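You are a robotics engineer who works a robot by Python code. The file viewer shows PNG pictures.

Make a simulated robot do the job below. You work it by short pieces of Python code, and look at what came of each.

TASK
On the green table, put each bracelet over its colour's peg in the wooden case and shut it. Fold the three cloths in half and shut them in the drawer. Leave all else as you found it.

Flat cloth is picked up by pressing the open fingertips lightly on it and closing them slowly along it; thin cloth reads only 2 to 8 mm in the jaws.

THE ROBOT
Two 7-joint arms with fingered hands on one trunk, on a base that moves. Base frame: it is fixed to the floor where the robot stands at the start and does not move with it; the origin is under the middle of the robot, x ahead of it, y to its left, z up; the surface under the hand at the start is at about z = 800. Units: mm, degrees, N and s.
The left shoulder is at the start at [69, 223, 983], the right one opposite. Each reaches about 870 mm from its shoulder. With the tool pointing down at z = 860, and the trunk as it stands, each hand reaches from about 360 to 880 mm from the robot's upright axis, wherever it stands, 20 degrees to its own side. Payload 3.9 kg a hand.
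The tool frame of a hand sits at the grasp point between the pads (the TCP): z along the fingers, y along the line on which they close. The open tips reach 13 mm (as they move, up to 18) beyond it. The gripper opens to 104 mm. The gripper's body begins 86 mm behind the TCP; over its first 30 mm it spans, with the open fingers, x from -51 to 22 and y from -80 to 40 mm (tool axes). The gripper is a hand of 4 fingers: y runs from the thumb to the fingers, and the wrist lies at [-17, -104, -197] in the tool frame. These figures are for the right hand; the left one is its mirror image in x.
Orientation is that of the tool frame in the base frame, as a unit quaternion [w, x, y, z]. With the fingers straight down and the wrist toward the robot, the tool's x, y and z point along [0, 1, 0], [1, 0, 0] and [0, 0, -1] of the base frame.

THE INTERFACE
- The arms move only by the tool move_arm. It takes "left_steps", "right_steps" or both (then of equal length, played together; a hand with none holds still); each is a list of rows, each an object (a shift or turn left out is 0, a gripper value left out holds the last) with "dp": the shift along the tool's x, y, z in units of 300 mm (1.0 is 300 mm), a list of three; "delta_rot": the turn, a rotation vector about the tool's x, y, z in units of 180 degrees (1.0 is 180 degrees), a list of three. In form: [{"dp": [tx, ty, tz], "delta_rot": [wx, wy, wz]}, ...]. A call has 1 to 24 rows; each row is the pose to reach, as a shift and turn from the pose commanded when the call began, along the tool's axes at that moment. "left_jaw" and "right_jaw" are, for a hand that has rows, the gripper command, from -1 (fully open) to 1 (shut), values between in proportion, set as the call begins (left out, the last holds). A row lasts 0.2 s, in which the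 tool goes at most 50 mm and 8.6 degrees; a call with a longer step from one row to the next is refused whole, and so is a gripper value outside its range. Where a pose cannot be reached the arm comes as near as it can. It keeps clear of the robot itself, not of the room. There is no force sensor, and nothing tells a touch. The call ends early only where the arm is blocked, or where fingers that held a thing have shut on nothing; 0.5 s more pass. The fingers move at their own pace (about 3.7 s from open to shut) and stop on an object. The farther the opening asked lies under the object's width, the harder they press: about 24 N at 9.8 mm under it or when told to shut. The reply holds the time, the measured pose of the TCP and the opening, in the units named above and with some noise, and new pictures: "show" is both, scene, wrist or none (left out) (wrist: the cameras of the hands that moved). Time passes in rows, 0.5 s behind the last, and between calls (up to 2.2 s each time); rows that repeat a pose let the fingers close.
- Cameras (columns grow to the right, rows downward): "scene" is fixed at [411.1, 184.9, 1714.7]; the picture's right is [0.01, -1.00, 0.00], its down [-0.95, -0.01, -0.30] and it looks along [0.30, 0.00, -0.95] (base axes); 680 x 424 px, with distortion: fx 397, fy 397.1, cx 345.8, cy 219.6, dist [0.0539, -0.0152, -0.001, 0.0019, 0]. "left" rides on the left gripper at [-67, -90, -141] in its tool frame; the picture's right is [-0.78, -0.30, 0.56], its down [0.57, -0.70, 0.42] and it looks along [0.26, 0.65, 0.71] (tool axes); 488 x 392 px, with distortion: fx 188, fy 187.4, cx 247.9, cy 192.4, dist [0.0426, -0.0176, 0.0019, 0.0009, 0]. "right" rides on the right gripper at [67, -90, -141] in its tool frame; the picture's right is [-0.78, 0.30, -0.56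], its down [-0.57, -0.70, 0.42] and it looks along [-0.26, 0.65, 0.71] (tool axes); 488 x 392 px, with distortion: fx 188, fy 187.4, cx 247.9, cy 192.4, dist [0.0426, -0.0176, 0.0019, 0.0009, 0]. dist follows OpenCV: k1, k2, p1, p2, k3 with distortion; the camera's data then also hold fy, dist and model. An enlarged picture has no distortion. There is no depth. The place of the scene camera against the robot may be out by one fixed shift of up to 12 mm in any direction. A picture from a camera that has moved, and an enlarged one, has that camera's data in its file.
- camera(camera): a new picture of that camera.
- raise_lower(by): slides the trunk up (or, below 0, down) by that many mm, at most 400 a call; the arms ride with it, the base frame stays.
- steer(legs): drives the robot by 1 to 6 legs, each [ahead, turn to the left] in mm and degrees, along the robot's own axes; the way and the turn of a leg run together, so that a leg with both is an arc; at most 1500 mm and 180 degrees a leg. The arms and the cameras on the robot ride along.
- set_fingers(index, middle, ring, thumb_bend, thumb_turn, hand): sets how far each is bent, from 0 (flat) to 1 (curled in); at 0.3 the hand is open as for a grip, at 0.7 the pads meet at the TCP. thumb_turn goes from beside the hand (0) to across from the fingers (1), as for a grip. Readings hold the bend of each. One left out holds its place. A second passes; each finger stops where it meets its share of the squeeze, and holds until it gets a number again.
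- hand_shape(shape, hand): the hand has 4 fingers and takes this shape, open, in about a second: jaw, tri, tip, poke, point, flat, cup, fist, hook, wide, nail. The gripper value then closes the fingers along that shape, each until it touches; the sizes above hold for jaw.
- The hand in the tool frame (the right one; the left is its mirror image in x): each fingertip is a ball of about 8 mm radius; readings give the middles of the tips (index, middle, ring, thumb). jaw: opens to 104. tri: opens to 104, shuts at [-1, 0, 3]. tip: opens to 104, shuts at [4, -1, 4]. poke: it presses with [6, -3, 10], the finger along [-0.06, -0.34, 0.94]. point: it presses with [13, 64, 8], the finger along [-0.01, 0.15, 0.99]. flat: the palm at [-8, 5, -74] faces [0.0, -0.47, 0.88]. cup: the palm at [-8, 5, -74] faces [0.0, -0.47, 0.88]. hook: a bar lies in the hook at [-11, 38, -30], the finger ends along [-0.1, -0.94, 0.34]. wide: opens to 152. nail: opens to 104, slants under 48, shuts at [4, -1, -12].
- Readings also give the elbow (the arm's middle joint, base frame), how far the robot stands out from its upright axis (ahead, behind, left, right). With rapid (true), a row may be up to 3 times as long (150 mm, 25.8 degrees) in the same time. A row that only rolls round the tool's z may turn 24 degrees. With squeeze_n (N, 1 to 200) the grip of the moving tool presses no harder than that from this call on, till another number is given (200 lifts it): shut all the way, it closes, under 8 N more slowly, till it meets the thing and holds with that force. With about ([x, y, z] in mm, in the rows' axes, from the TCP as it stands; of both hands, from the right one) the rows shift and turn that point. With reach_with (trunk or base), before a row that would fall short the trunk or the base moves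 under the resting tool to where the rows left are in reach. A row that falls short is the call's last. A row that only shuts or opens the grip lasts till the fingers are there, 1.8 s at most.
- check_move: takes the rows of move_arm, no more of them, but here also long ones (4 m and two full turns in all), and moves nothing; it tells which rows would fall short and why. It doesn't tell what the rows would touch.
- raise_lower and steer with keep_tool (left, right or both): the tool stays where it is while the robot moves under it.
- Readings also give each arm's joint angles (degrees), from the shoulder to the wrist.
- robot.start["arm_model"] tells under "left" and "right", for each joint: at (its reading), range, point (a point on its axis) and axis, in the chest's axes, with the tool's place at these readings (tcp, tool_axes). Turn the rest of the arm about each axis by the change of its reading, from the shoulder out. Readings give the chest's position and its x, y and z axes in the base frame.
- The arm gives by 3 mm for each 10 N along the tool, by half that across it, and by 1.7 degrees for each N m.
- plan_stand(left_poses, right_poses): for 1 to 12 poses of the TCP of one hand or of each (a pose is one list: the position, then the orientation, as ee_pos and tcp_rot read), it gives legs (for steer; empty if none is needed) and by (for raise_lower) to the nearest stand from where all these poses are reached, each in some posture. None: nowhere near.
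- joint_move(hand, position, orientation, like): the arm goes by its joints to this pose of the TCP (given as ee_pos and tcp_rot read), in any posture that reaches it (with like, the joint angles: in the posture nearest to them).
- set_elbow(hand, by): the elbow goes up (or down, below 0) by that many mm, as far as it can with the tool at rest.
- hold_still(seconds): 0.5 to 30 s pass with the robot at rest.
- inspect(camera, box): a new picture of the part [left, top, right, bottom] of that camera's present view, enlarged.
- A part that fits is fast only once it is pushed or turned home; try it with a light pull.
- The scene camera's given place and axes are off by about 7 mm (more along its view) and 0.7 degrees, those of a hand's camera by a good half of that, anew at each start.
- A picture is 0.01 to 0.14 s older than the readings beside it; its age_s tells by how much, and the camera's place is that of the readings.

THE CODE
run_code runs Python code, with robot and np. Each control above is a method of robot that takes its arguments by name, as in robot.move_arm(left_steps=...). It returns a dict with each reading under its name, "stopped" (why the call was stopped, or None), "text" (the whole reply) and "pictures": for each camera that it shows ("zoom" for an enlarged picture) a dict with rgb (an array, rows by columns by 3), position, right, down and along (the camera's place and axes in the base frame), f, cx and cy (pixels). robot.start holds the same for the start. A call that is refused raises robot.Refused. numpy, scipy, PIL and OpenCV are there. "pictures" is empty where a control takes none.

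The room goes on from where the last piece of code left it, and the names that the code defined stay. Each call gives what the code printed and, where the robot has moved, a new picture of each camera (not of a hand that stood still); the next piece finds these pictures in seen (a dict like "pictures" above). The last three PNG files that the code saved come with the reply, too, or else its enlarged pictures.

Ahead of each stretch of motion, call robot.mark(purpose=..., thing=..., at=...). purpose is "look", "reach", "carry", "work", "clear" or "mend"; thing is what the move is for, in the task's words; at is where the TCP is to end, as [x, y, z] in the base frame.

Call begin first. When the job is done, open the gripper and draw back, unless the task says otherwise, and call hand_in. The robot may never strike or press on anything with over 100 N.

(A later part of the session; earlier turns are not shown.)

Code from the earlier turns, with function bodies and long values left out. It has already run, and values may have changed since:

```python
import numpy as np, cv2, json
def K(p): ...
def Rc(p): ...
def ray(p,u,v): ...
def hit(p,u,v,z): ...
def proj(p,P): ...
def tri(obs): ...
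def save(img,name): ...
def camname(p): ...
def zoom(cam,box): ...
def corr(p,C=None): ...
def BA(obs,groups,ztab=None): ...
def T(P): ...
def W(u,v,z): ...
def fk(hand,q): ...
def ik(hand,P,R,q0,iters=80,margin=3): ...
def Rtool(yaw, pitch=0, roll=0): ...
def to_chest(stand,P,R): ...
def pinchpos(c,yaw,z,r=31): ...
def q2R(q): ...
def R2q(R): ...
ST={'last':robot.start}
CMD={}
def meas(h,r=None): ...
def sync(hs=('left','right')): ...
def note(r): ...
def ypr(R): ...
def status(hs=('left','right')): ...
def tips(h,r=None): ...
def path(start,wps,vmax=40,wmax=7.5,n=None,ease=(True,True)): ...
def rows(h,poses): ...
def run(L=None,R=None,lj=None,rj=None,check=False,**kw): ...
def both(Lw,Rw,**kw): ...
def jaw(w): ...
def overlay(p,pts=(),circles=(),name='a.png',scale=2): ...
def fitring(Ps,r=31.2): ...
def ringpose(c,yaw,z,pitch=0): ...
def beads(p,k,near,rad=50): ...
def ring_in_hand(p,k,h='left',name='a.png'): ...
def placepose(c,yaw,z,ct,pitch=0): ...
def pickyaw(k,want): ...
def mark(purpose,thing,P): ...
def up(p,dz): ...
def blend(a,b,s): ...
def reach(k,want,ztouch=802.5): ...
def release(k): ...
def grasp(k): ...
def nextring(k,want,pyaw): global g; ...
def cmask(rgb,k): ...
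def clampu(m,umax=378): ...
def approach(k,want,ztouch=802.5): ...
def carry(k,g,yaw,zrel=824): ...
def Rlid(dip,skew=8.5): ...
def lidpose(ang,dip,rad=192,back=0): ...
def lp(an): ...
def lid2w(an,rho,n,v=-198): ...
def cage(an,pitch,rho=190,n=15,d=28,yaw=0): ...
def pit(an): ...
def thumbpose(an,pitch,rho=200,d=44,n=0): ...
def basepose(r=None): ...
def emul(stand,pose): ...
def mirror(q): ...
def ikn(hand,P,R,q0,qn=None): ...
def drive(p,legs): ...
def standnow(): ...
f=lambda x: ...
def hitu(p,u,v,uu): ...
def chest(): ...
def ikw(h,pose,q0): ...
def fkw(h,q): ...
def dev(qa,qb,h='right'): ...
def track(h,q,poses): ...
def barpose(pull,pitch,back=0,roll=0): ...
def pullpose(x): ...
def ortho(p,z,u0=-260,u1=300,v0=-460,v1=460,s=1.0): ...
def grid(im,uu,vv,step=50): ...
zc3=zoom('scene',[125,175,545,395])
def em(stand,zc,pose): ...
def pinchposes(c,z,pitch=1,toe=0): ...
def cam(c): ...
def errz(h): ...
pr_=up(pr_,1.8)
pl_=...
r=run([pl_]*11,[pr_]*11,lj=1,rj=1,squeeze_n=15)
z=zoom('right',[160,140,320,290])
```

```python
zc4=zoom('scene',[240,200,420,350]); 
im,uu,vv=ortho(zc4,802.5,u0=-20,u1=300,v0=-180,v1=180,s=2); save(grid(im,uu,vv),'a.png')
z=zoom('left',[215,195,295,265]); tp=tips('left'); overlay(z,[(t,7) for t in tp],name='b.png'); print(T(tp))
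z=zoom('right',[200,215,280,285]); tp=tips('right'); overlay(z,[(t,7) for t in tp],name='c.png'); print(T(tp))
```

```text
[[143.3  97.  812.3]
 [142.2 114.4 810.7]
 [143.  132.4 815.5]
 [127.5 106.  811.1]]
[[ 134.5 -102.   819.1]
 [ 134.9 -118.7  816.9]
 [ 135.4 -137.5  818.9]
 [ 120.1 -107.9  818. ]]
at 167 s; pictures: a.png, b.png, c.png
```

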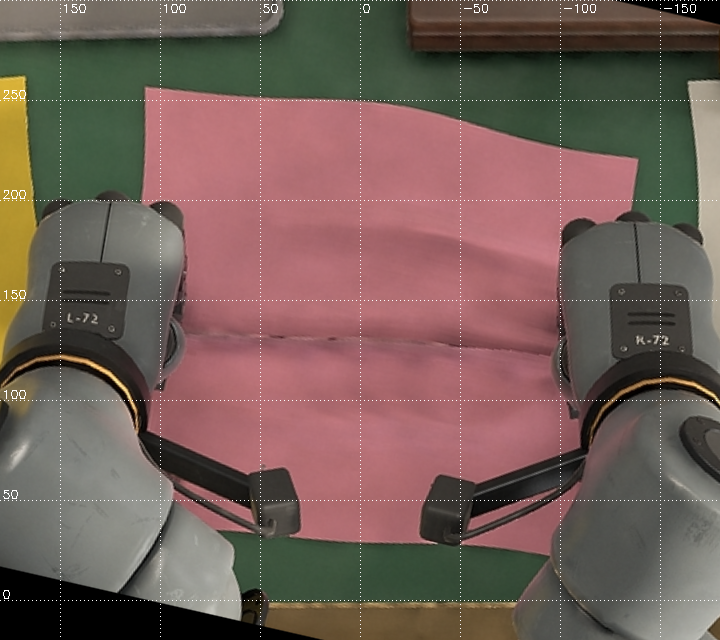

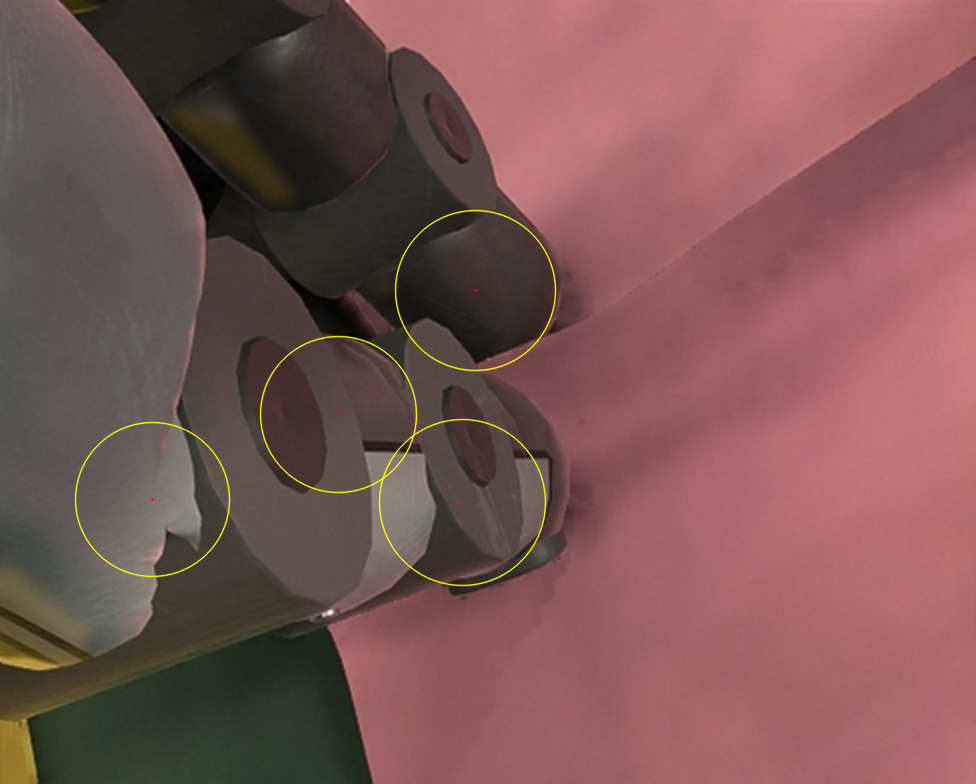

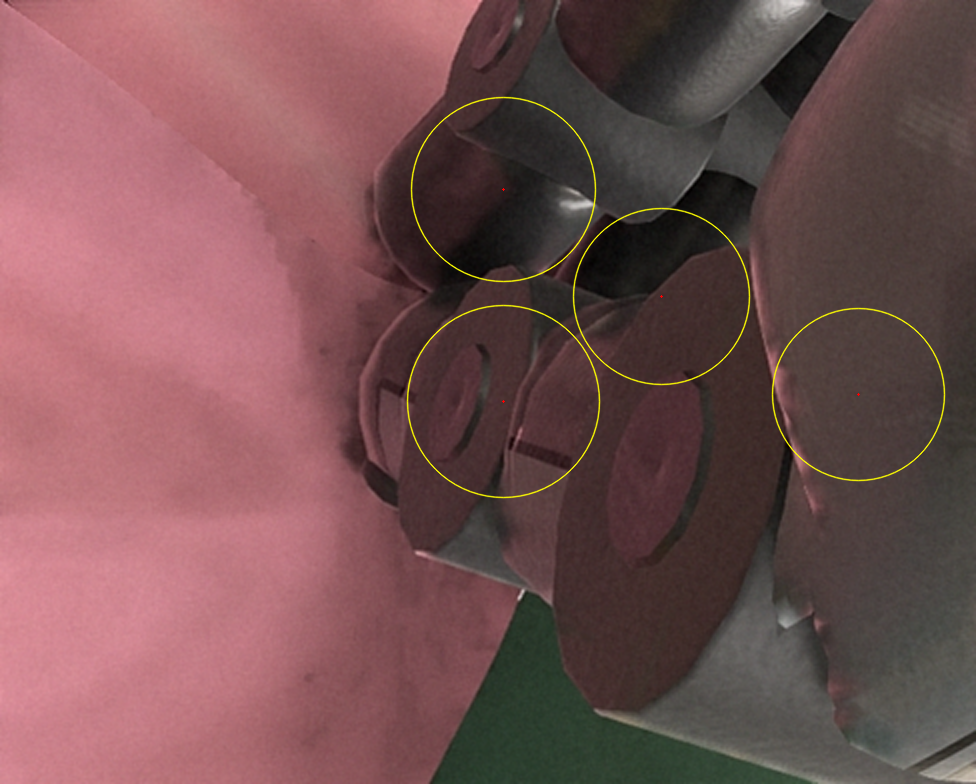

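```python
mark('work','pink cloth',up(pr_,150)[0])
zs=(4,10,18,28,39,50,58,62)
r=run([up(pl_,d+2) for d in zs],[up(pr_,d) for d in zs]); status()
for h in ('left','right'): print(r[h+'_fingertips'])
z=zoom('left',[190,140,330,290]); save(z['rgb'],'a.png'); z=zoom('right',[160,140,320,290]); save(z['rgb'],'b.png')
```

```text
t 169.5 stopped None base [-561.4   -3.6] 1.0 chest z 1194.7
  left T [143.  104.4 877. ] ypr [-1.9  1.1 -0.1] w 0.0 err [-0.3 -0.7  1.5] elbow [-272.1  280.6 1008.1] q [ 41.9  19.8 -35.4  78.1  16.7 -70.   39.8]
  right T [ 137.9 -108.7  878.3] ypr [-1.6  1.2  0.2] w 0.0 err [ 0.1  1.3 -1.5] elbow [-247.  -339.7 1064.9] q [ 49.9  37.4 -55.6  85.2  29.3 -66.4  60.2]
[[-7.5, 2.3, 4.2], [10.9, -0.5, 4.9], [28.9, -0.2, 0.0], [2.0, -14.9, 4.2]]
[[7.0, -2.0, 2.4], [-10.6, -1.3, 3.2], [-29.3, -0.3, 1.1], [-0.2, -14.9, 2.6]]
at 170 s; pictures: scene, right, left, a.png, b.png
```

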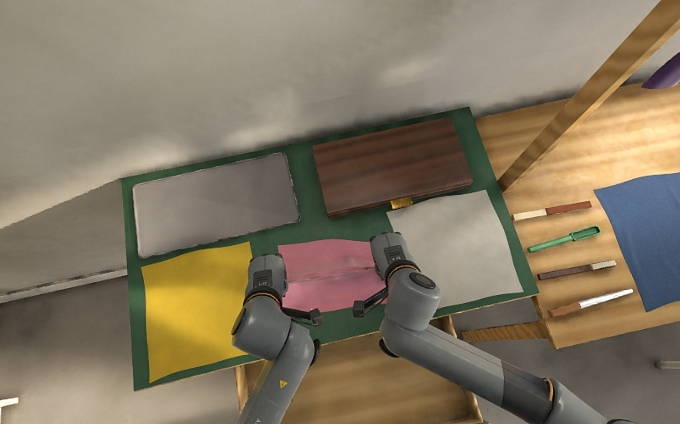

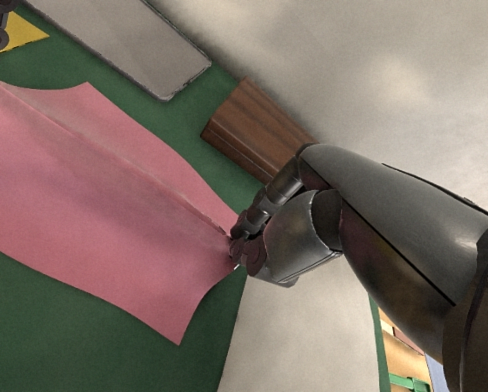

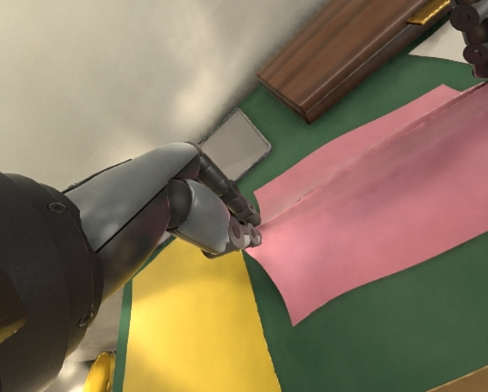

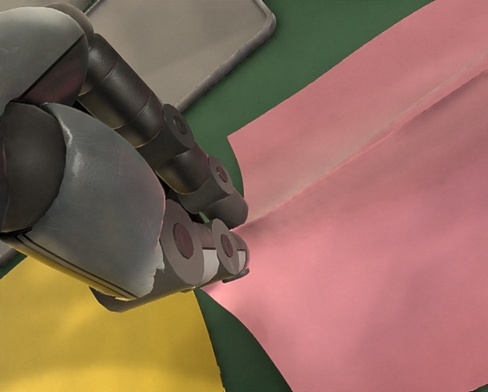

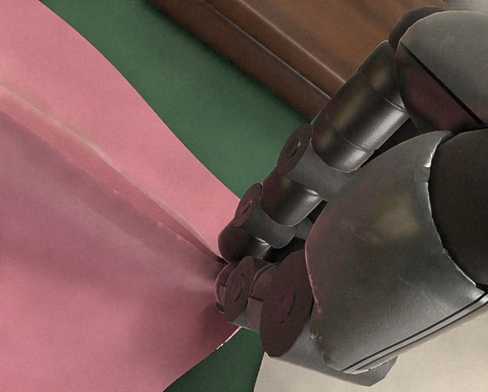

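```python
zs=(70,84,100,116,131,143,150,153)
r=run([up(pl_,d+2) for d in zs],[up(pr_,d) for d in zs]); status()
zS=zoom('scene',[240,200,420,350]); save(zS['rgb'],'a.png')
```

```text
t 171.5 stopped None base [-561.4   -3.6] 1.0 chest z 1194.9
  left T [143.2 104.4 967.7] ypr [-1.5  1.3 -0.1] w 0.0 err [-0.1 -0.6  1.2] elbow [-249.5  284.5 1036. ] q [ 48.   21.8 -31.8  84.1  21.1 -81.1  38.9]
  right T [ 137.6 -109.   970.1] ypr [-1.5  1.2  0.2] w 0.0 err [-0.2  1.  -0.7] elbow [-233.5 -348.  1099. ] q [ 55.7  40.9 -50.9  91.5  36.3 -75.7  57.6]
at 172 s; pictures: scene, right, left, a.png
```

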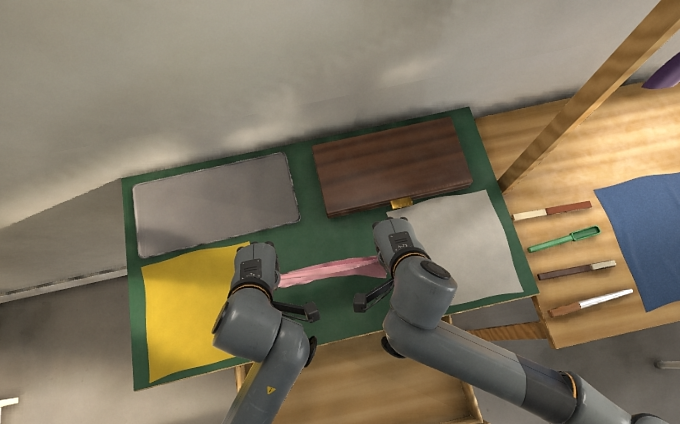

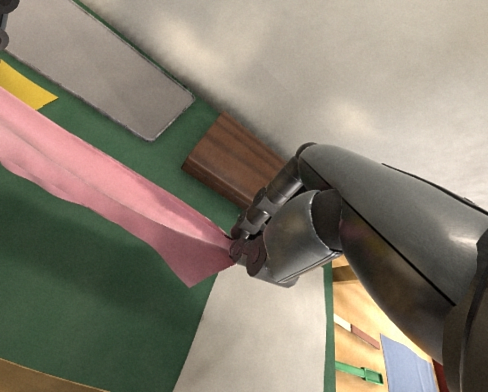

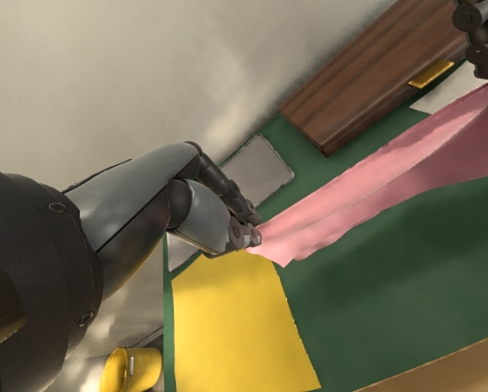

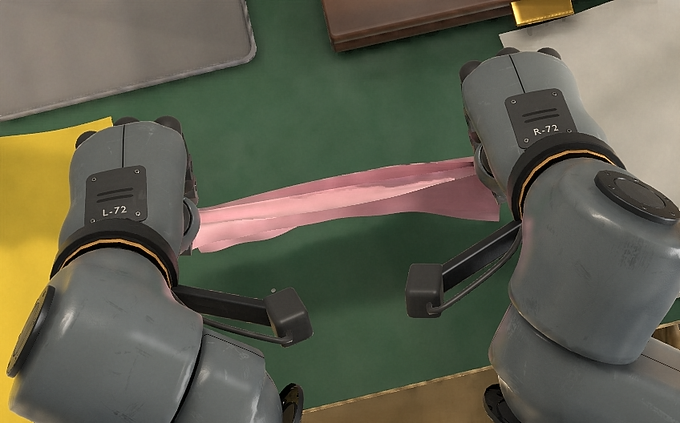

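```python
pL,pR=seen['left']|{'cam':'left'},seen['right']|{'cam':'right'}
print('right corner',T(tri([(corr(pR),189,287),(corr(zS),498,221)])[0]),tri([(corr(pR),189,287),(corr(zS),498,221)])[1])
print('left corner',T(tri([(corr(pL),282,266),(corr(zS),201,251)])[0]),tri([(corr(pL),282,266),(corr(zS),201,251)])[1])
z=zoom('left',[230,70,488,290]); save(z['rgb'],'a.png'); z=zoom('right',[0,70,260,300]); save(z['rgb'],'b.png')
```

```text
right corner [ 104.3 -117.7  837.9] [3.5, 3.5]
left corner [109.5  99.5 931. ] [4.7, 4.7]
at 174 s; pictures: a.png, b.png
```

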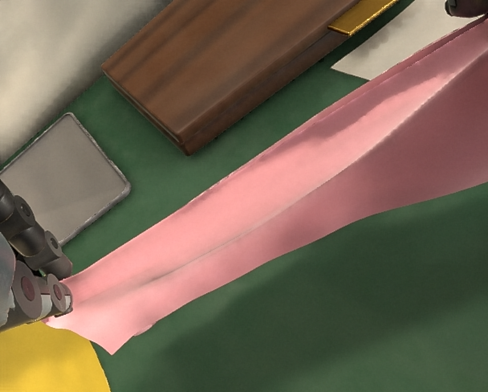

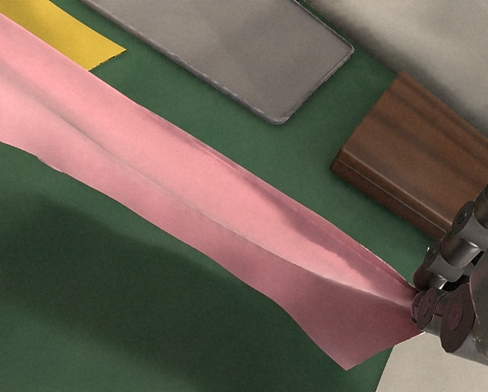

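```python
DZ={'left':-2.5,'right':2.5}
def pair(u,z,pitch,vc=0,sep=214.5,yaw=0,toe=0):
    a=np.radians(yaw); d=np.array([-np.sin(a),np.cos(a)])*sep/2
    return (W(u+d[0],vc+d[1],z+DZ['left']),Rtool(yaw-toe,pitch)),(W(u-d[0],vc-d[1],z+DZ['right']),Rtool(yaw+toe,pitch))
def both2(wps,**kw): return both([w[0] for w in wps],[w[1] for w in wps],**kw)
print(np.linalg.norm(CMD['left'][0]-CMD['right'][0]))
Ll,Rr=both2([pair(-40,955,-4),pair(-150,915,-8),pair(-198,868,-10)],vmax=30)
lay=[pair(-190,845,-10),pair(-150,800,-11),pair(-110,757,-12),pair(-82,729,-12)]
print(len(Ll)); r=run(Ll+[w[0] for w in lay],Rr+[w[1] for w in lay],check=True)
if 'short' not in r['text']:
    mark('carry','pink cloth',lay[-1][1][0])
    r=run(Ll,Rr); status()
```

```text
215.12668360758968
13
every row is in reach
left fingertips at the last pose, as now bent (base frame): [[328.0, 279.0, 723.0], [322.0, 296.0, 724.0], [319.0, 314.0, 727.0], [311.0, 283.0, 726.0]]
right fingertips at the last pose, as now bent (base frame): [[369.0, 84.0, 730.0], [374.0, 66.0, 729.0], [379.0, 49.0, 730.0], [358.0, 74.0, 733.0]]
t 176.8 stopped None base [-561.4   -3.6] 1.0 chest z 1194.9
  left T [-198.7  107.4  866.6] ypr [-0.  -9.9  0.1] w 0.0 err [-0.7 -0.   1.1] elbow [-475.8  367.2  942.8] q [  0.4  34.  -46.9 141.7   0.9 -99.3  54.8]
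  right T [-198.4 -106.4  870.7] ypr [ -0.  -10.    0.1] w 0.0 err [-0.6  0.7  0.2] elbow [-459.9 -383.1  954. ] q [  1.2  38.1 -46.9 143.8   3.2 -99.4  59. ]
at 177 s; pictures: scene, right, left
```

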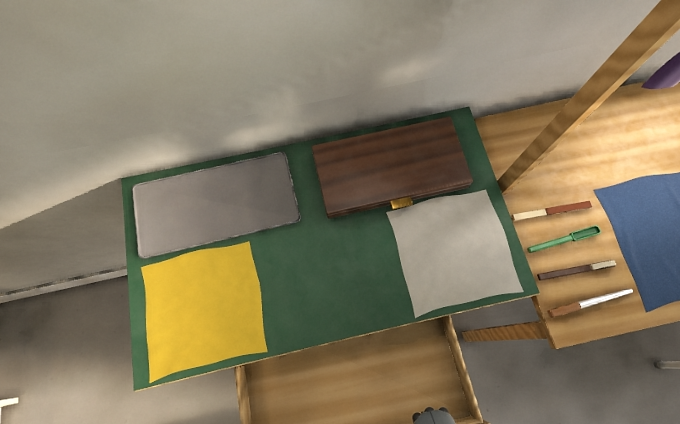

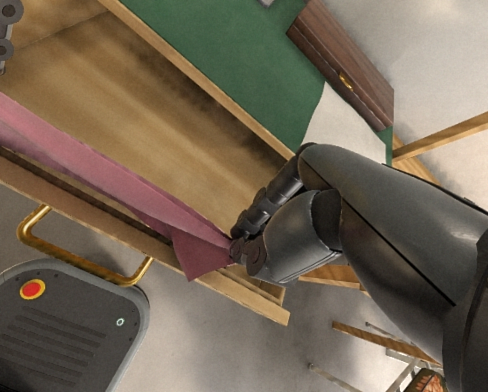

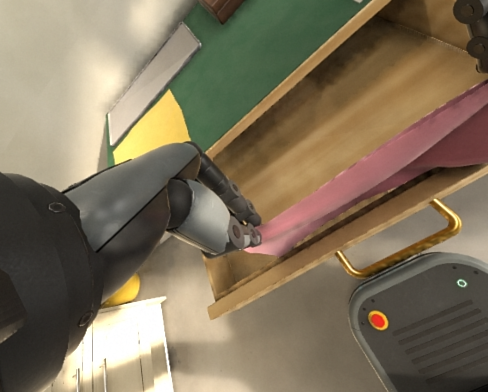

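```python
z=zoom('left',[230,70,488,290]); save(z['rgb'],'a.png'); z=zoom('right',[0,70,260,300]); save(z['rgb'],'b.png')
```

```text
at 178 s; pictures: a.png, b.png
```

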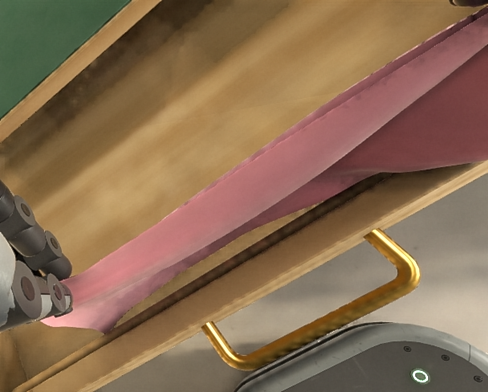

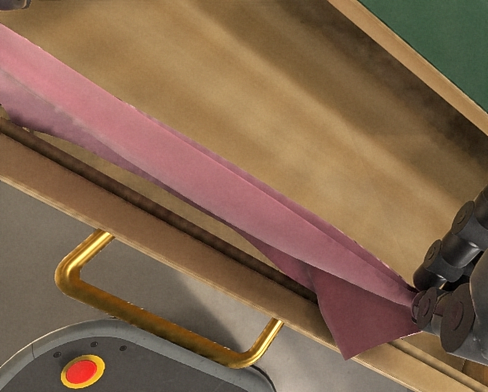

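```python
Ll,Rr=both2([pair(-180,851,-9),pair(-145,813,-7),pair(-105,771,-4),pair(-74,742,-1)],vmax=19)
print(len(Ll))
mark('carry','pink cloth',pair(-62,728,0)[1][0])
r=run(Ll,Rr); status()
z=zoom('left',[230,100,488,392]); save(z['rgb'],'a.png'); z=zoom('right',[0,100,260,392]); save(z['rgb'],'b.png')
```

```text
10
t 180.0 stopped None base [-561.4   -3.6] 1.0 chest z 1195.7
  left T [-74.5 107.  740.5] ypr [ 0.2 -1.1 -0.1] w 0.0 err [-0.4 -0.3  1. ] elbow [-441.1  348.   938.9] q [  7.   30.  -47.8 108.2  -4.5 -67.8  57.3]
  right T [ -74.5 -106.4  744.1] ypr [ 0.3 -1.5  0.3] w 0.0 err [-0.7  0.8 -0.4] elbow [-429.  -360.6  946.1] q [  7.3  33.2 -48.3 110.2  -3.1 -68.6  59.8]
at 180 s; pictures: scene, right, left, a.png, b.png
```

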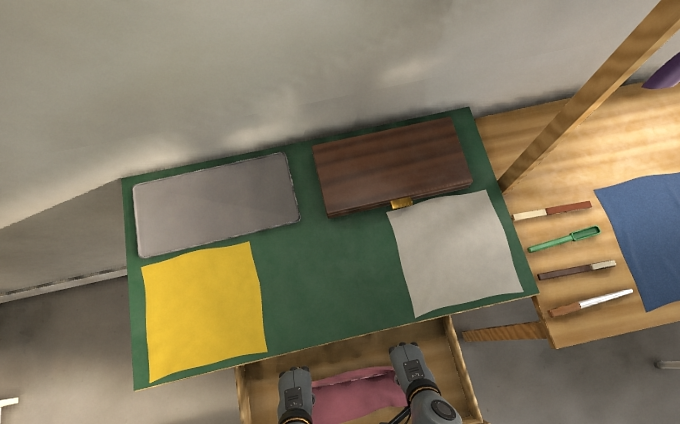

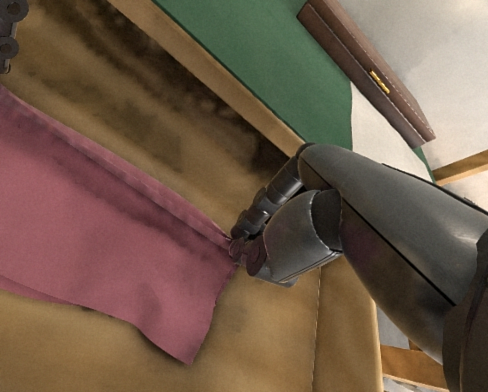

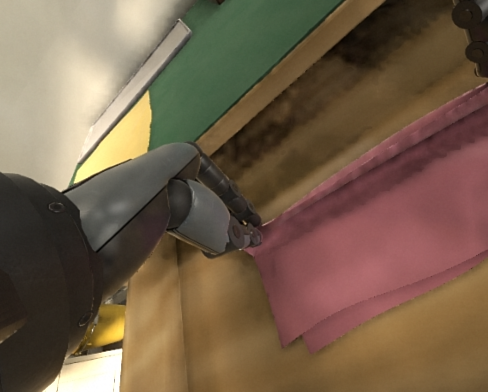

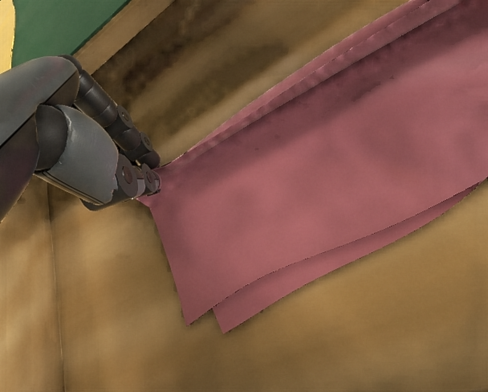

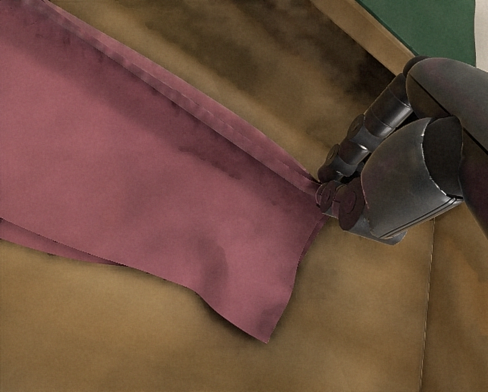

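```python
def tops(z_=713,name='a.png',v0=-190,v1=190):
    ims=[]
    for c_ in ('left','right'):
        im,uu,vv=ortho(cam(c_),z_,u0=-260,u1=20,v0=v0,v1=v1,s=1.7); im=np.clip(im.astype(float)*1.5,0,255).astype(np.uint8); ims.append(grid(im,uu,vv))
    save(np.hstack(ims),name)
tops()
z=zoom('right',[90,270,250,392]); save(np.clip(z['rgb']*1.7,0,255),'b.png')
z=zoom('scene',[280,340,450,424]); save(np.clip(z['rgb']*1.4,0,255),'c.png')
```

```text
at 180 s; pictures: a.png, b.png, c.png
```

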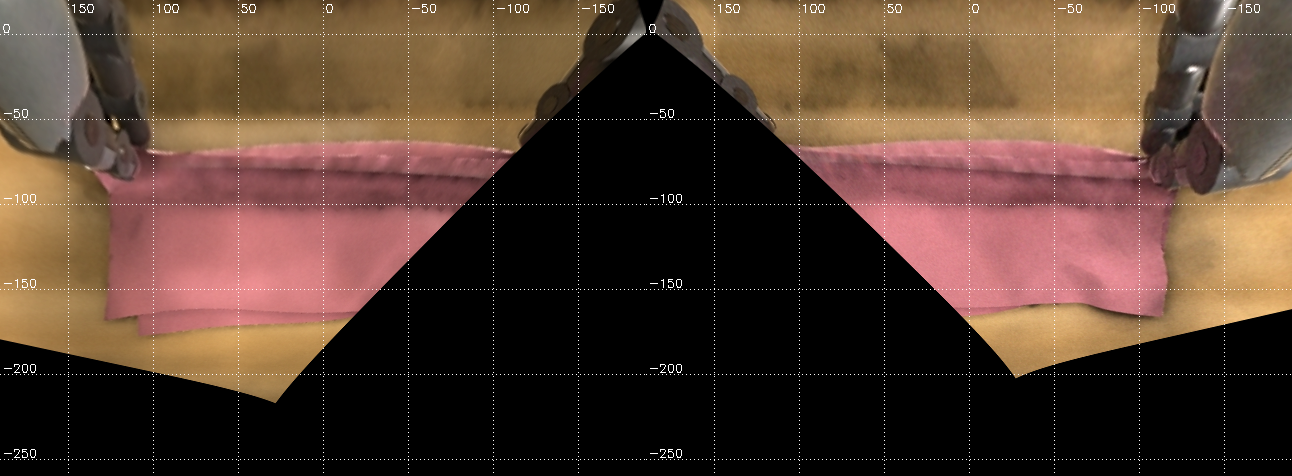

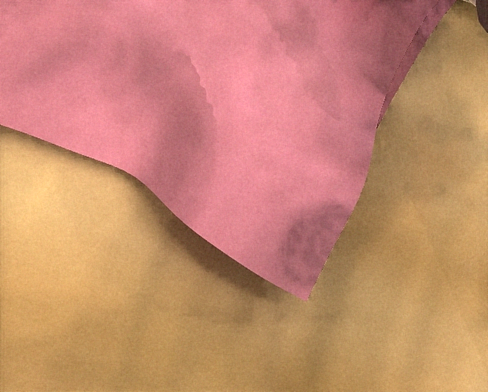

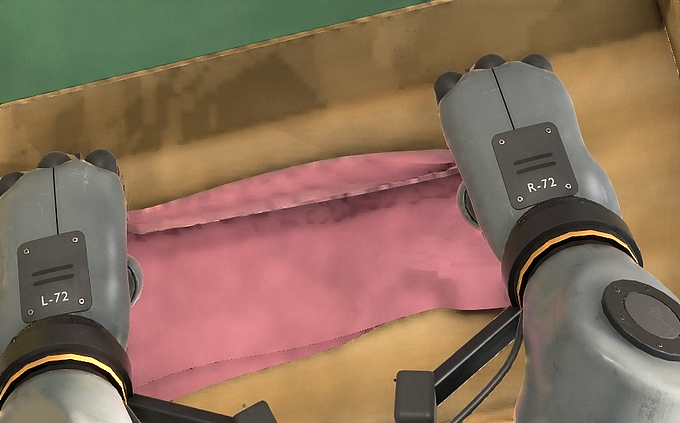

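```python
e_=pair(-60,731,1)
Ll,Rr=both2([e_],n=3)
r=run(Ll,Rr); status()
mark('clear','pink cloth',up(e_[1],60)[0])
r=run([e_[0]]*5+[up(e_[0],d) for d in (3,9,19,33,48,58,62)],[e_[1]]*5+[up(e_[1],d) for d in (3,9,19,33,48,58,62)],lj=jaw(24),rj=jaw(24)); status()
tops()
z=zoom('scene',[280,340,450,424]); save(np.clip(z['rgb']*1.4,0,255),'c.png')
```

```text
Traceback (most recent call last):
  File "code86", line 3, in <module>
    Ll,Rr=both2([e_],n=3)
          ~~~~~^^^^^^^^^^
  File "code82", line 6, in both2
    def both2(wps,**kw): return both([w[0] for w in wps],[w[1] for w in wps],**kw)
                                ~~~~^^^^^^^^^^^^^^^^^^^^^^^^^^^^^^^^^^^^^^^^^^^^^^
  File "code12", line 57, in both
    return path(CMD['left'],Lw,n=n,**kw),path(CMD['right'],Rw,n=n,**kw)
           ~~~~^^^^^^^^^^^^^^^^^^^^^^^^^
TypeError: path() got multiple values for keyword argument 'n'
at 180 s; pictures: none, as the robot has not moved
```

```python
Ll,Rr=both2([e_],vmax=8)
r=run(Ll,Rr); status()
mark('clear','pink cloth',up(e_[1],60)[0])
r=run([e_[0]]*5+[up(e_[0],d) for d in (3,9,19,33,48,58,62)],[e_[1]]*5+[up(e_[1],d) for d in (3,9,19,33,48,58,62)],lj=jaw(24),rj=jaw(24)); status()
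tops()
z=zoom('scene',[280,340,450,424]); save(np.clip(z['rgb']*1.4,0,255),'c.png')
```

```text
t 181.1 stopped None base [-561.4   -3.6] 1.0 chest z 1195.7
  left T [-60.2 107.4 729.6] ypr [ 0.2  0.8 -0.3] w 0.0 err [-0.3  0.   1.1] elbow [-435.9  343.8  937.1] q [  7.8  29.  -48.  104.2  -6.5 -64.2  58.4]
  right T [ -61.3 -105.9  732.7] ypr [0.2 0.6 0.2] w 0.0 err [-1.5  1.  -0.8] elbow [-425.9 -355.2  943.9] q [  7.8  32.2 -48.7 106.2  -5.6 -64.8  61. ]
t 184.6 stopped None base [-561.4   -3.6] 1.0 chest z 1194.9
  left T [-60.9 107.3 791.2] ypr [ 0.2  0.8 -0.1] w 25.2 err [-0.9 -0.2  0.7] elbow [-426.9  352.9  943.9] q [  9.6  31.1 -45.7 114.   -2.2 -73.5  55.7]
  right T [ -60.5 -106.5  794.8] ypr [0.3 0.7 0.2] w 22.9 err [-0.6  0.6 -0.7] elbow [-414.  -366.2  952.9] q [  9.9  34.7 -46.2 116.   -0.7 -73.9  58.5]
at 185 s; pictures: scene, right, left, a.png, c.png
```

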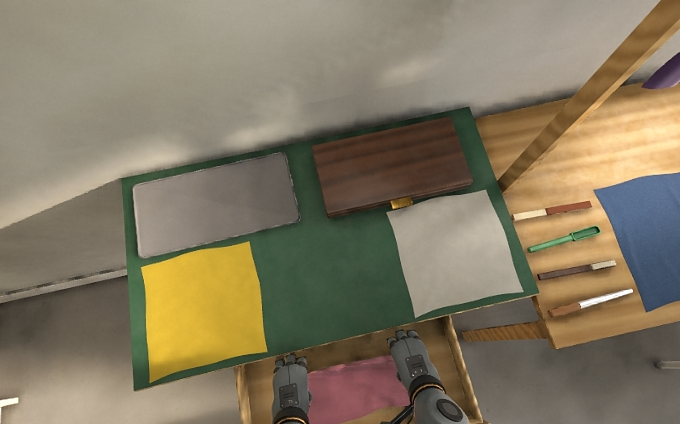

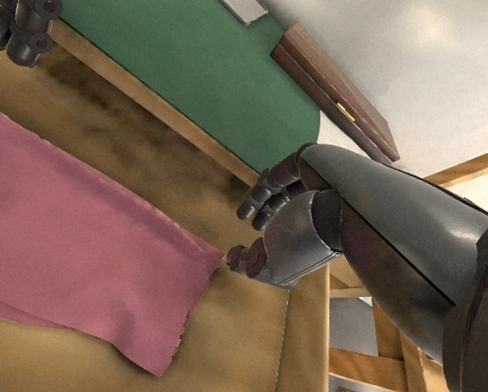

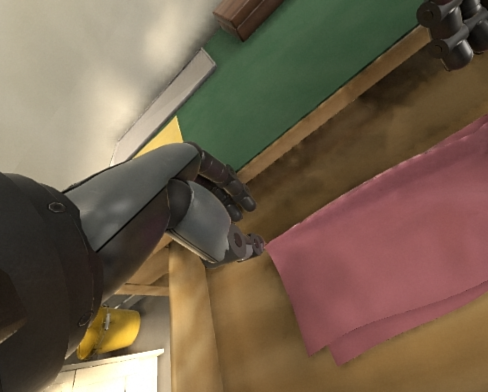

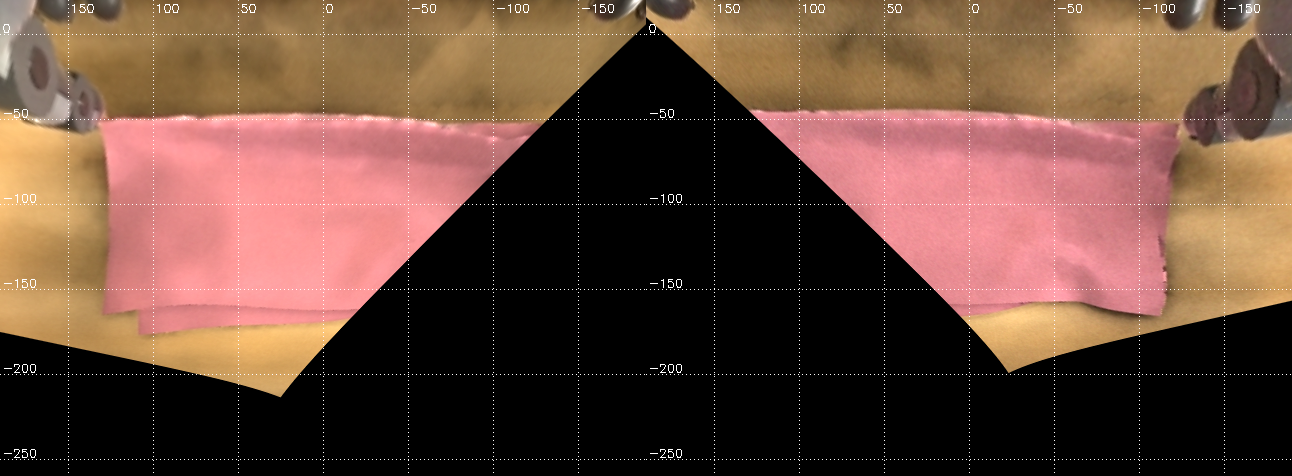

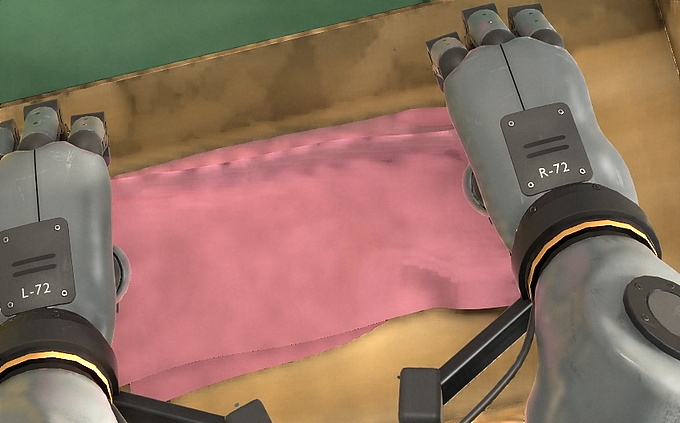

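```python
z=zoom('right',[100,290,220,392]); save(np.clip(z['rgb']*1.7,0,255),'a.png')
z=zoom('right',[150,220,250,310]); save(np.clip(z['rgb']*1.7,0,255),'b.png')
z=zoom('left',[380,90,488,310]); save(np.clip(z['rgb']*1.7,0,255),'c.png')
```

```text
at 185 s; pictures: a.png, b.png, c.png
```

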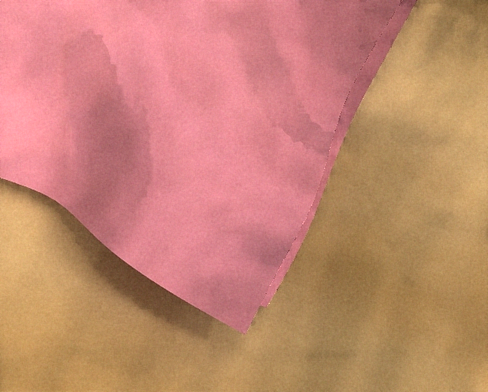

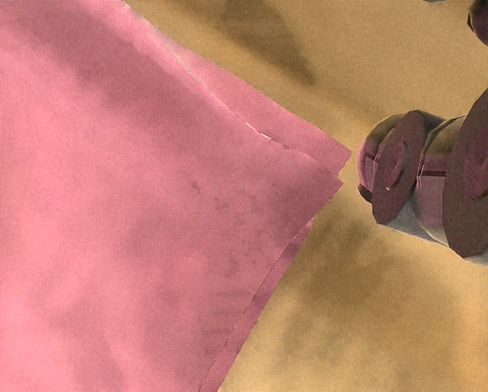

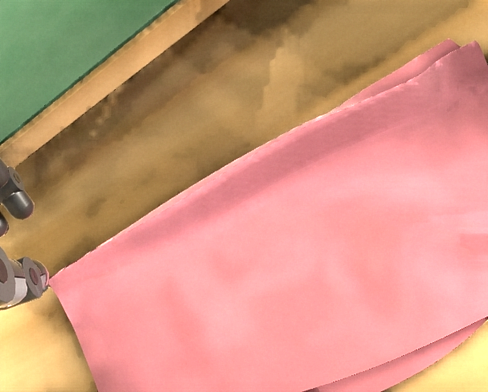

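```python
YEL=dict(L=(138,393.5),R=(141,180.5)); WHT=dict(L=(140,-186),R=(140.5,-398))
for stand,zc in [((-525,0,0),1195),((-510,0,0),1195),((-495,0,0),1195)]:
    for nm,c_ in (('yel',YEL),('wht',WHT)):
        seq=[pair(-60,880,0),pair(60,870,0,vc=np.sign(c_['L'][1])*150),pinchposes(c_,850),pinchposes(c_,812),pinchposes(c_,965),pair(0,960,-3,vc=np.sign(c_['L'][1])*90),pair(-110,935,-8),pair(-170,900,-12),pair(-205,870,-14),pair(-195,845,-12),pair(-130,785,-6),pair(-80,738,0)]
        r=robot.check_move(left_steps=rows('left',[em(stand,zc,p[0]) for p in seq]),right_steps=rows('right',[em(stand,zc,p[1]) for p in seq]))
        print(stand,nm,[l[:170] for l in r['text'].split('\n') if 'fingertips' not in l])
```

```text
(-525, 0, 0) yel ["left hand would fall short: row 9 (row 9: the arm would meet the robot's body; short by 7.0 mm and 0.0 degrees; another posture of the arm reaches the last pose; with rea", "right hand would fall short: row 9 (row 9: the arm would meet the robot's body; short by 17.0 mm and 1.0 degrees; another posture of the arm reaches the last pose; with r"]
(-525, 0, 0) wht ["left hand would fall short: row 4, 9 (row 4: the arm would meet the robot's body; short by 19.0 mm and 0.0 degrees; another posture of the arm reaches the last pose; with", "right hand would fall short: row 9 (row 9: the arm would meet the robot's body; short by 17.0 mm and 1.0 degrees; another posture of the arm reaches the last pose; with r"]
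(-510, 0, 0) yel ["left hand would fall short: row 9, 10 (row 9: the arm would meet the robot's body; short by 46.0 mm and 2.0 degrees; another posture of the arm reaches the last pose; wit", "right hand would fall short: row 8, 9, 10 (row 8: the arm would meet the robot's body; short by 4.0 mm and 0.0 degrees; another posture of the arm reaches the last pose; "]
(-510, 0, 0) wht ["left hand would fall short: row 9, 10 (row 9: the arm would meet the robot's body; short by 46.0 mm and 2.0 degrees; another posture of the arm reaches the last pose; wit", "right hand would fall short: row 8, 9, 10 (row 8: the arm would meet the robot's body; short by 4.0 mm and 0.0 degrees; another posture of the arm reaches the last pose; "]
(-495, 0, 0) yel ["left hand would fall short: row 8, 9, 10 (row 8: the arm would meet the robot's body; short by 26.0 mm and 1.0 degrees; another posture of the arm reaches the last pose; ", "right hand would fall short: row 8, 9, 10, 11 (row 8: the arm would meet the robot's body; short by 30.0 mm and 2.0 degrees; another posture of the arm reaches the last p"]
(-495, 0, 0) wht ["left hand would fall short: row 8, 9, 10 (row 8: the arm would meet the robot's body; short by 26.0 mm and 1.0 degrees; another posture of the arm reaches the last pose; ", "right hand would fall short: row 8, 9, 10, 11 (row 8: the arm would meet the robot's body; short by 30.0 mm and 2.0 degrees; another posture of the arm reaches the last p"]
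at 185 s; pictures: scene
```

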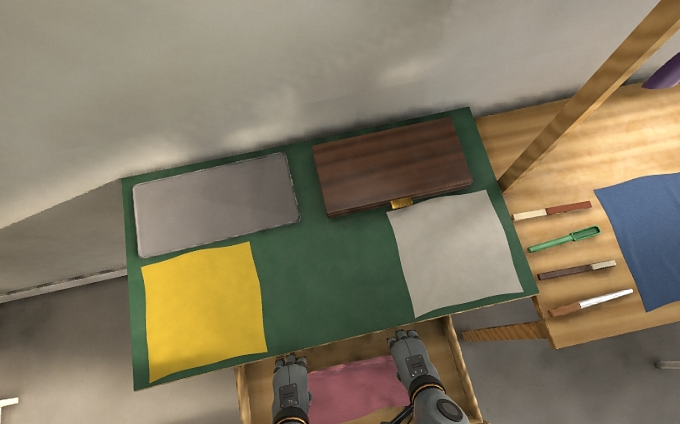

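```python
s0=standnow(); LEG=[85,14]; s1=drive(s0,[LEG]); print(s0,s1)
hv=pinchposes(YEL,862,pitch=0.6); eh=[emul(s1,p) for p in hv]; print([T(p[0]) for p in eh],[ypr(p[1]) for p in eh])
Ll,Rr=both([up(CMD['left'],45),eh[0]],[up(CMD['right'],45),eh[1]],vmax=36)
ex=[[emul(s1,p) for p in pinchposes(YEL,z_,pitch=0.6)] for z_ in (810,965)]
r=run(Ll+[e[0] for e in ex],Rr+[e[1] for e in ex],check=True)
for l in Ll: print(T(l[0]),T(l[0]+l[1]@[0,45,0]))
```

```text
[-561.4   -3.6    1. ] [-477.4    8.2   15. ]
[array([129. , 221.4, 862. ]), array([ 80.3,  14. , 862. ])] [array([-13.2,   0.6,   0. ]), array([-13.2,   0.6,   0. ])]
every row is in reach
left fingertips at the last pose, as now bent (base frame): [[526.0, 435.0, 962.0], [526.0, 455.0, 962.0], [526.0, 475.0, 966.0], [485.0, 444.0, 963.0]]
right fingertips at the last pose, as now bent (base frame): [[525.0, 240.0, 961.0], [525.0, 220.0, 961.0], [525.0, 200.0, 965.0], [484.0, 232.0, 962.0]]
[-60.  107.2 807.3] [-15.  107.3 808.1]
[-60.  107.2 832.7] [-15.  107.3 833.5]
[-58.5 108.2 840. ] [-13.5 108.1 840.8]
[-51.9 112.2 845.4] [ -6.9 111.7 846.1]
[-40.2 119.2 849.9] [  4.8 118.1 850.6]
[-23.7 129.2 853.6] [ 21.3 127.2 854.4]
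[ -2.7 141.9 856.7] [ 42.2 138.7 857.3]
[ 22.6 157.1 859. ] [ 67.4 152.6 859.6]
[ 51.9 174.8 860.6] [ 96.4 168.7 861.2]
[ 84.8 194.7 861.6] [129.1 186.8 862.1]
[113.7 212.2 862. ] [157.7 202.7 862.5]
[129.  221.4 862. ] [172.8 211.1 862.5]
at 185 s; pictures: scene
```

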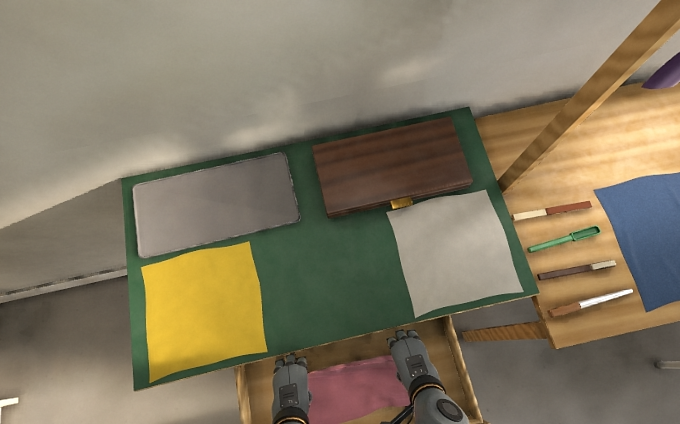

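```python
mark('reach','yellow cloth',hv[1][0])
r=run(Ll,Rr,lj=jaw(40),rj=jaw(40),squeeze_n=15)
r=note(robot.steer(legs=[LEG])); sync(); status()
pL,pR=cam('left'),cam('right'); ims=[]
for p,z_ in ((pL,802),(zc3,802.5),(pR,807)):
    im,uu,vv=ortho(p,z_,u0=-20,u1=300,v0=110,v1=460,s=1.25); ims.append(grid(im,uu,vv))
save(np.hstack(ims),'a.png')
```

```text
t 189.3 stopped None base [-479.6    8.5] 15.4 chest z 1195.2
  left T [134.4 399.1 863.7] ypr [1.3 0.8 0.1] w 40.3 err [0. 0. 0.] elbow [-321.2  429.2 1020. ] q [ 35.3  36.4 -31.3  84.7  36.6 -61.7  19.9]
  right T [138.6 187.2 861.5] ypr [1.4 0.3 0.2] w 38.0 err [0. 0. 0.] elbow [-131.1 -134.3 1003. ] q [ 43.9  12.2 -49.8  80.1   6.3 -84.6  71.2]
at 189 s; pictures: scene, right, left, a.png
```

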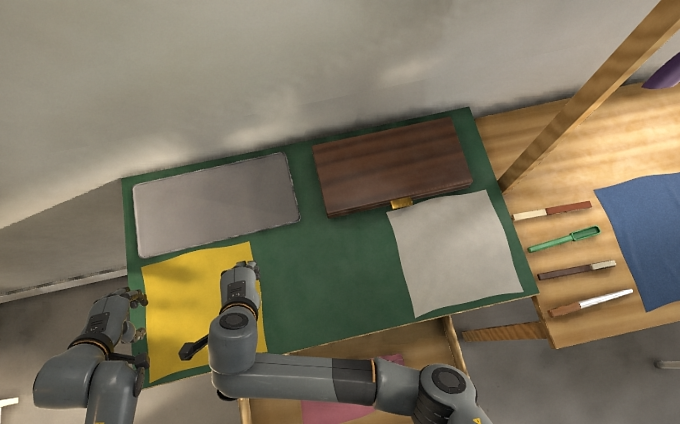

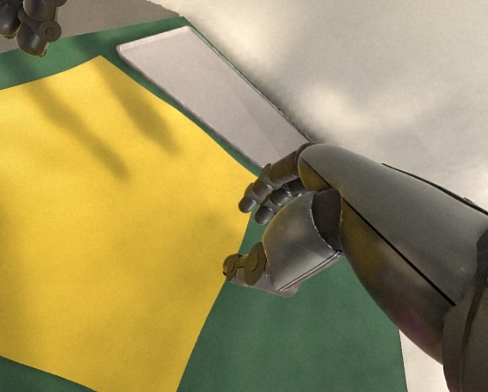

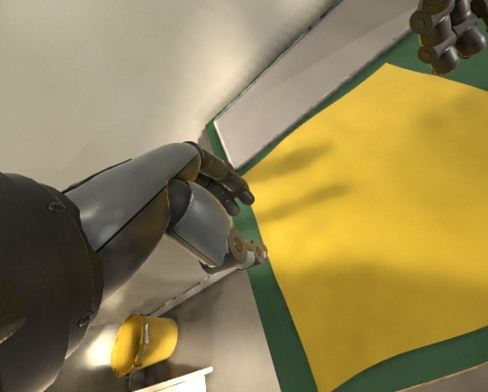

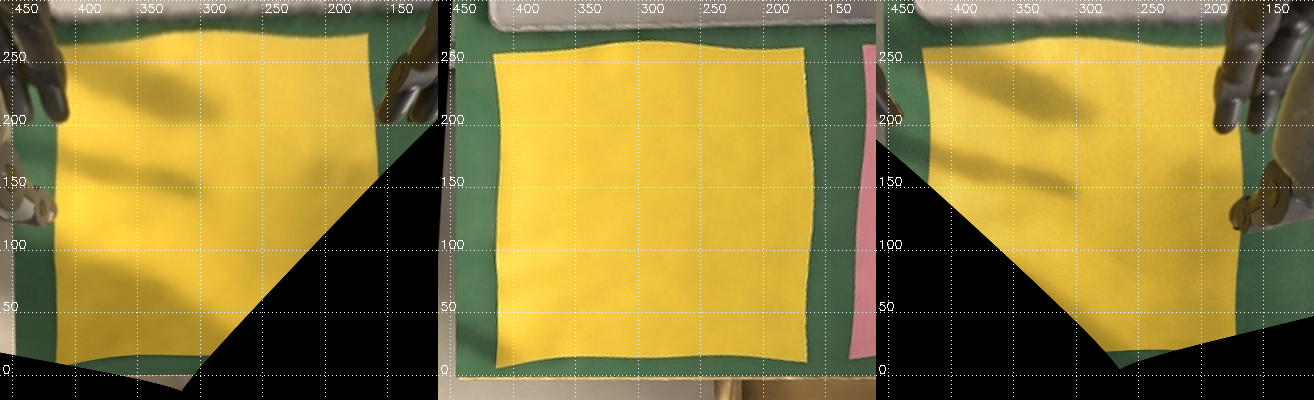

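```python
YEL=dict(L=(137,393),R=(141.5,185))
def press(c_,name,zl=815,zr=819.5,want=3.0):
    global pl_,pr_
    pl_=pinchposes(c_,zl,pitch=0.6)[0]; pr_=pinchposes(c_,zr,pitch=0.6)[1]
    Ll,Rr=both([up(pl_,9)],[up(pr_,9)],vmax=16,ease=(True,False)); Ll+=[up(pl_,3),up(pl_,-2)]; Rr+=[up(pr_,3),up(pr_,-2)]
    r=robot.check_move(left_steps=rows('left',Ll),right_steps=rows('right',Rr))
    if 'short' in r['text']: print(r['text']); return False
    mark('reach',name,pr_[0]); r=run(Ll,Rr)
    for i in range(4):
        e={h:errz(h) for h in CMD}; print({h:(round(meas(h)[0][2],1),round(e[h],1)) for h in e})
        d={h:(e[h]-want if e[h]>1.2 else -3.5) for h in e}
        if all(abs(x)<1.0 for x in d.values()): break
        r=run([up(CMD['left'],d['left'] if abs(d['left'])>=1 else 0)],[up(CMD['right'],d['right'] if abs(d['right'])>=1 else 0)])
    pl_,pr_=CMD['left'],CMD['right']; status(); return True
press(YEL,'yellow cloth')
for h in ('left','right'): print(ST['last'][h+'_fingertips'],T(tips(h)))
z=zoom('left',[190,140,330,290]); save(z['rgb'],'a.png'); z=zoom('right',[160,140,320,290]); save(z['rgb'],'b.png')
```

```text
{'left': (np.float64(815.2), np.float64(2.2)), 'right': (np.float64(818.7), np.float64(1.2))}
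{'left': (np.float64(815.7), np.float64(2.7)), 'right': (np.float64(818.4), np.float64(2.7))}
t 191.3 stopped None base [-479.6    8.5] 15.5 chest z 1195.1
  left T [137.2 393.5 815.7] ypr [ 1.5  0.9 -0. ] w 39.8 err [0.1 0.5 2.7] elbow [-320.1  415.6 1007.2] q [ 34.2  33.1 -33.7  78.7  33.9 -55.7  19.6]
  right T [141.4 185.6 818.4] ypr [1.4 0.6 0.2] w 40.3 err [-0.2  0.6  2.7] elbow [-130.3 -139.7 1002.1] q [ 44.   13.6 -55.2  75.6   7.4 -78.4  75.7]
[[-9.3, 28.0, 4.6], [11.2, 27.6, 3.3], [31.7, 27.8, 1.5], [0.1, -29.2, 2.5]] [[165.5 384.9 811.5]
 [164.6 405.4 812.8]
 [164.2 425.9 814.6]
 [108.1 392.8 812.7]]
[[9.1, 28.4, 3.5], [-10.6, 28.1, 3.5], [-32.2, 27.3, 0.1], [-1.0, -27.9, 2.6]] [[169.6 195.4 815.2]
 [169.8 175.7 815.2]
 [169.5 154.1 818.5]
 [113.6 183.9 815.5]]
at 191 s; pictures: scene, right, left, a.png, b.png
```

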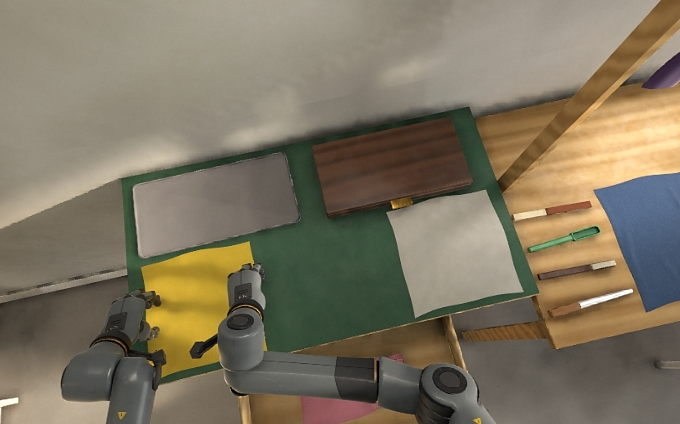

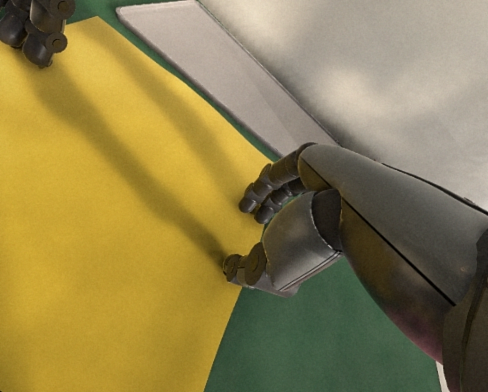

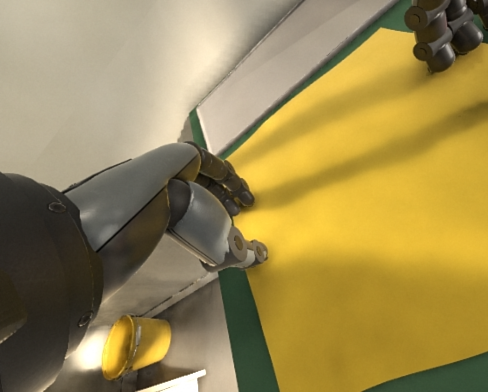

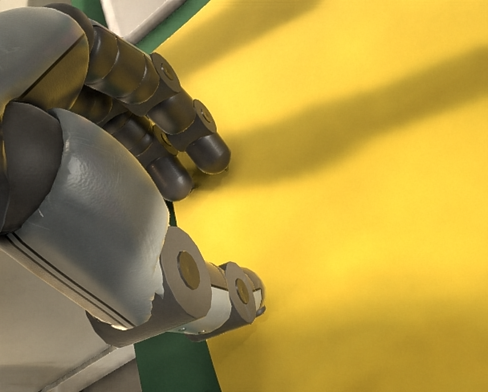

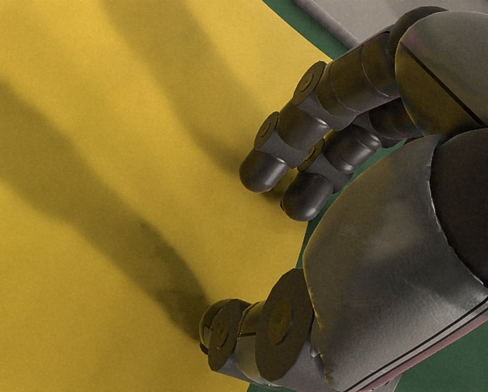

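```python
mark('work','yellow cloth',pr_[0])
r=run([pl_]*9,[pr_]*9,lj=1,rj=1,squeeze_n=15); status()
for h in ('left','right'): print(r[h+'_fingertips'])
z=zoom('left',[190,140,330,290]); a_=z['rgb']; z=zoom('right',[160,140,320,290]); save(np.hstack([a_,z['rgb']]),'b.png')
zc4=zoom('scene',[120,230,290,400]); 
im,uu,vv=ortho(zc4,802.5,u0=-20,u1=300,v0=110,v1=460,s=2); save(grid(im,uu,vv),'a.png')
```

```text
t 195.2 stopped None base [-479.7    8.5] 15.5 chest z 1195.1
  left T [137.  392.5 816. ] ypr [ 1.3  1.1 -0. ] w 0.0 err [ 0.1 -0.5  3. ] elbow [-320.9  415.9 1006.8] q [ 34.1  33.1 -33.8  79.   33.7 -55.6  19.7]
  right T [141.1 186.  818.9] ypr [1.4 0.8 0.3] w 0.0 err [-0.6  0.9  3.2] elbow [-130.3 -139.7 1002.1] q [ 43.9  13.6 -55.2  75.7   7.1 -78.3  75.8]
[[-6.9, -2.6, 2.4], [11.4, 2.3, 3.9], [28.3, -0.1, 0.2], [1.2, -8.5, 2.4]]
[[7.0, 0.9, 2.4], [-10.8, -1.3, 2.5], [-29.2, 1.0, -0.1], [0.3, -14.9, 1.9]]
at 195 s; pictures: scene, right, left, b.png, a.png
```

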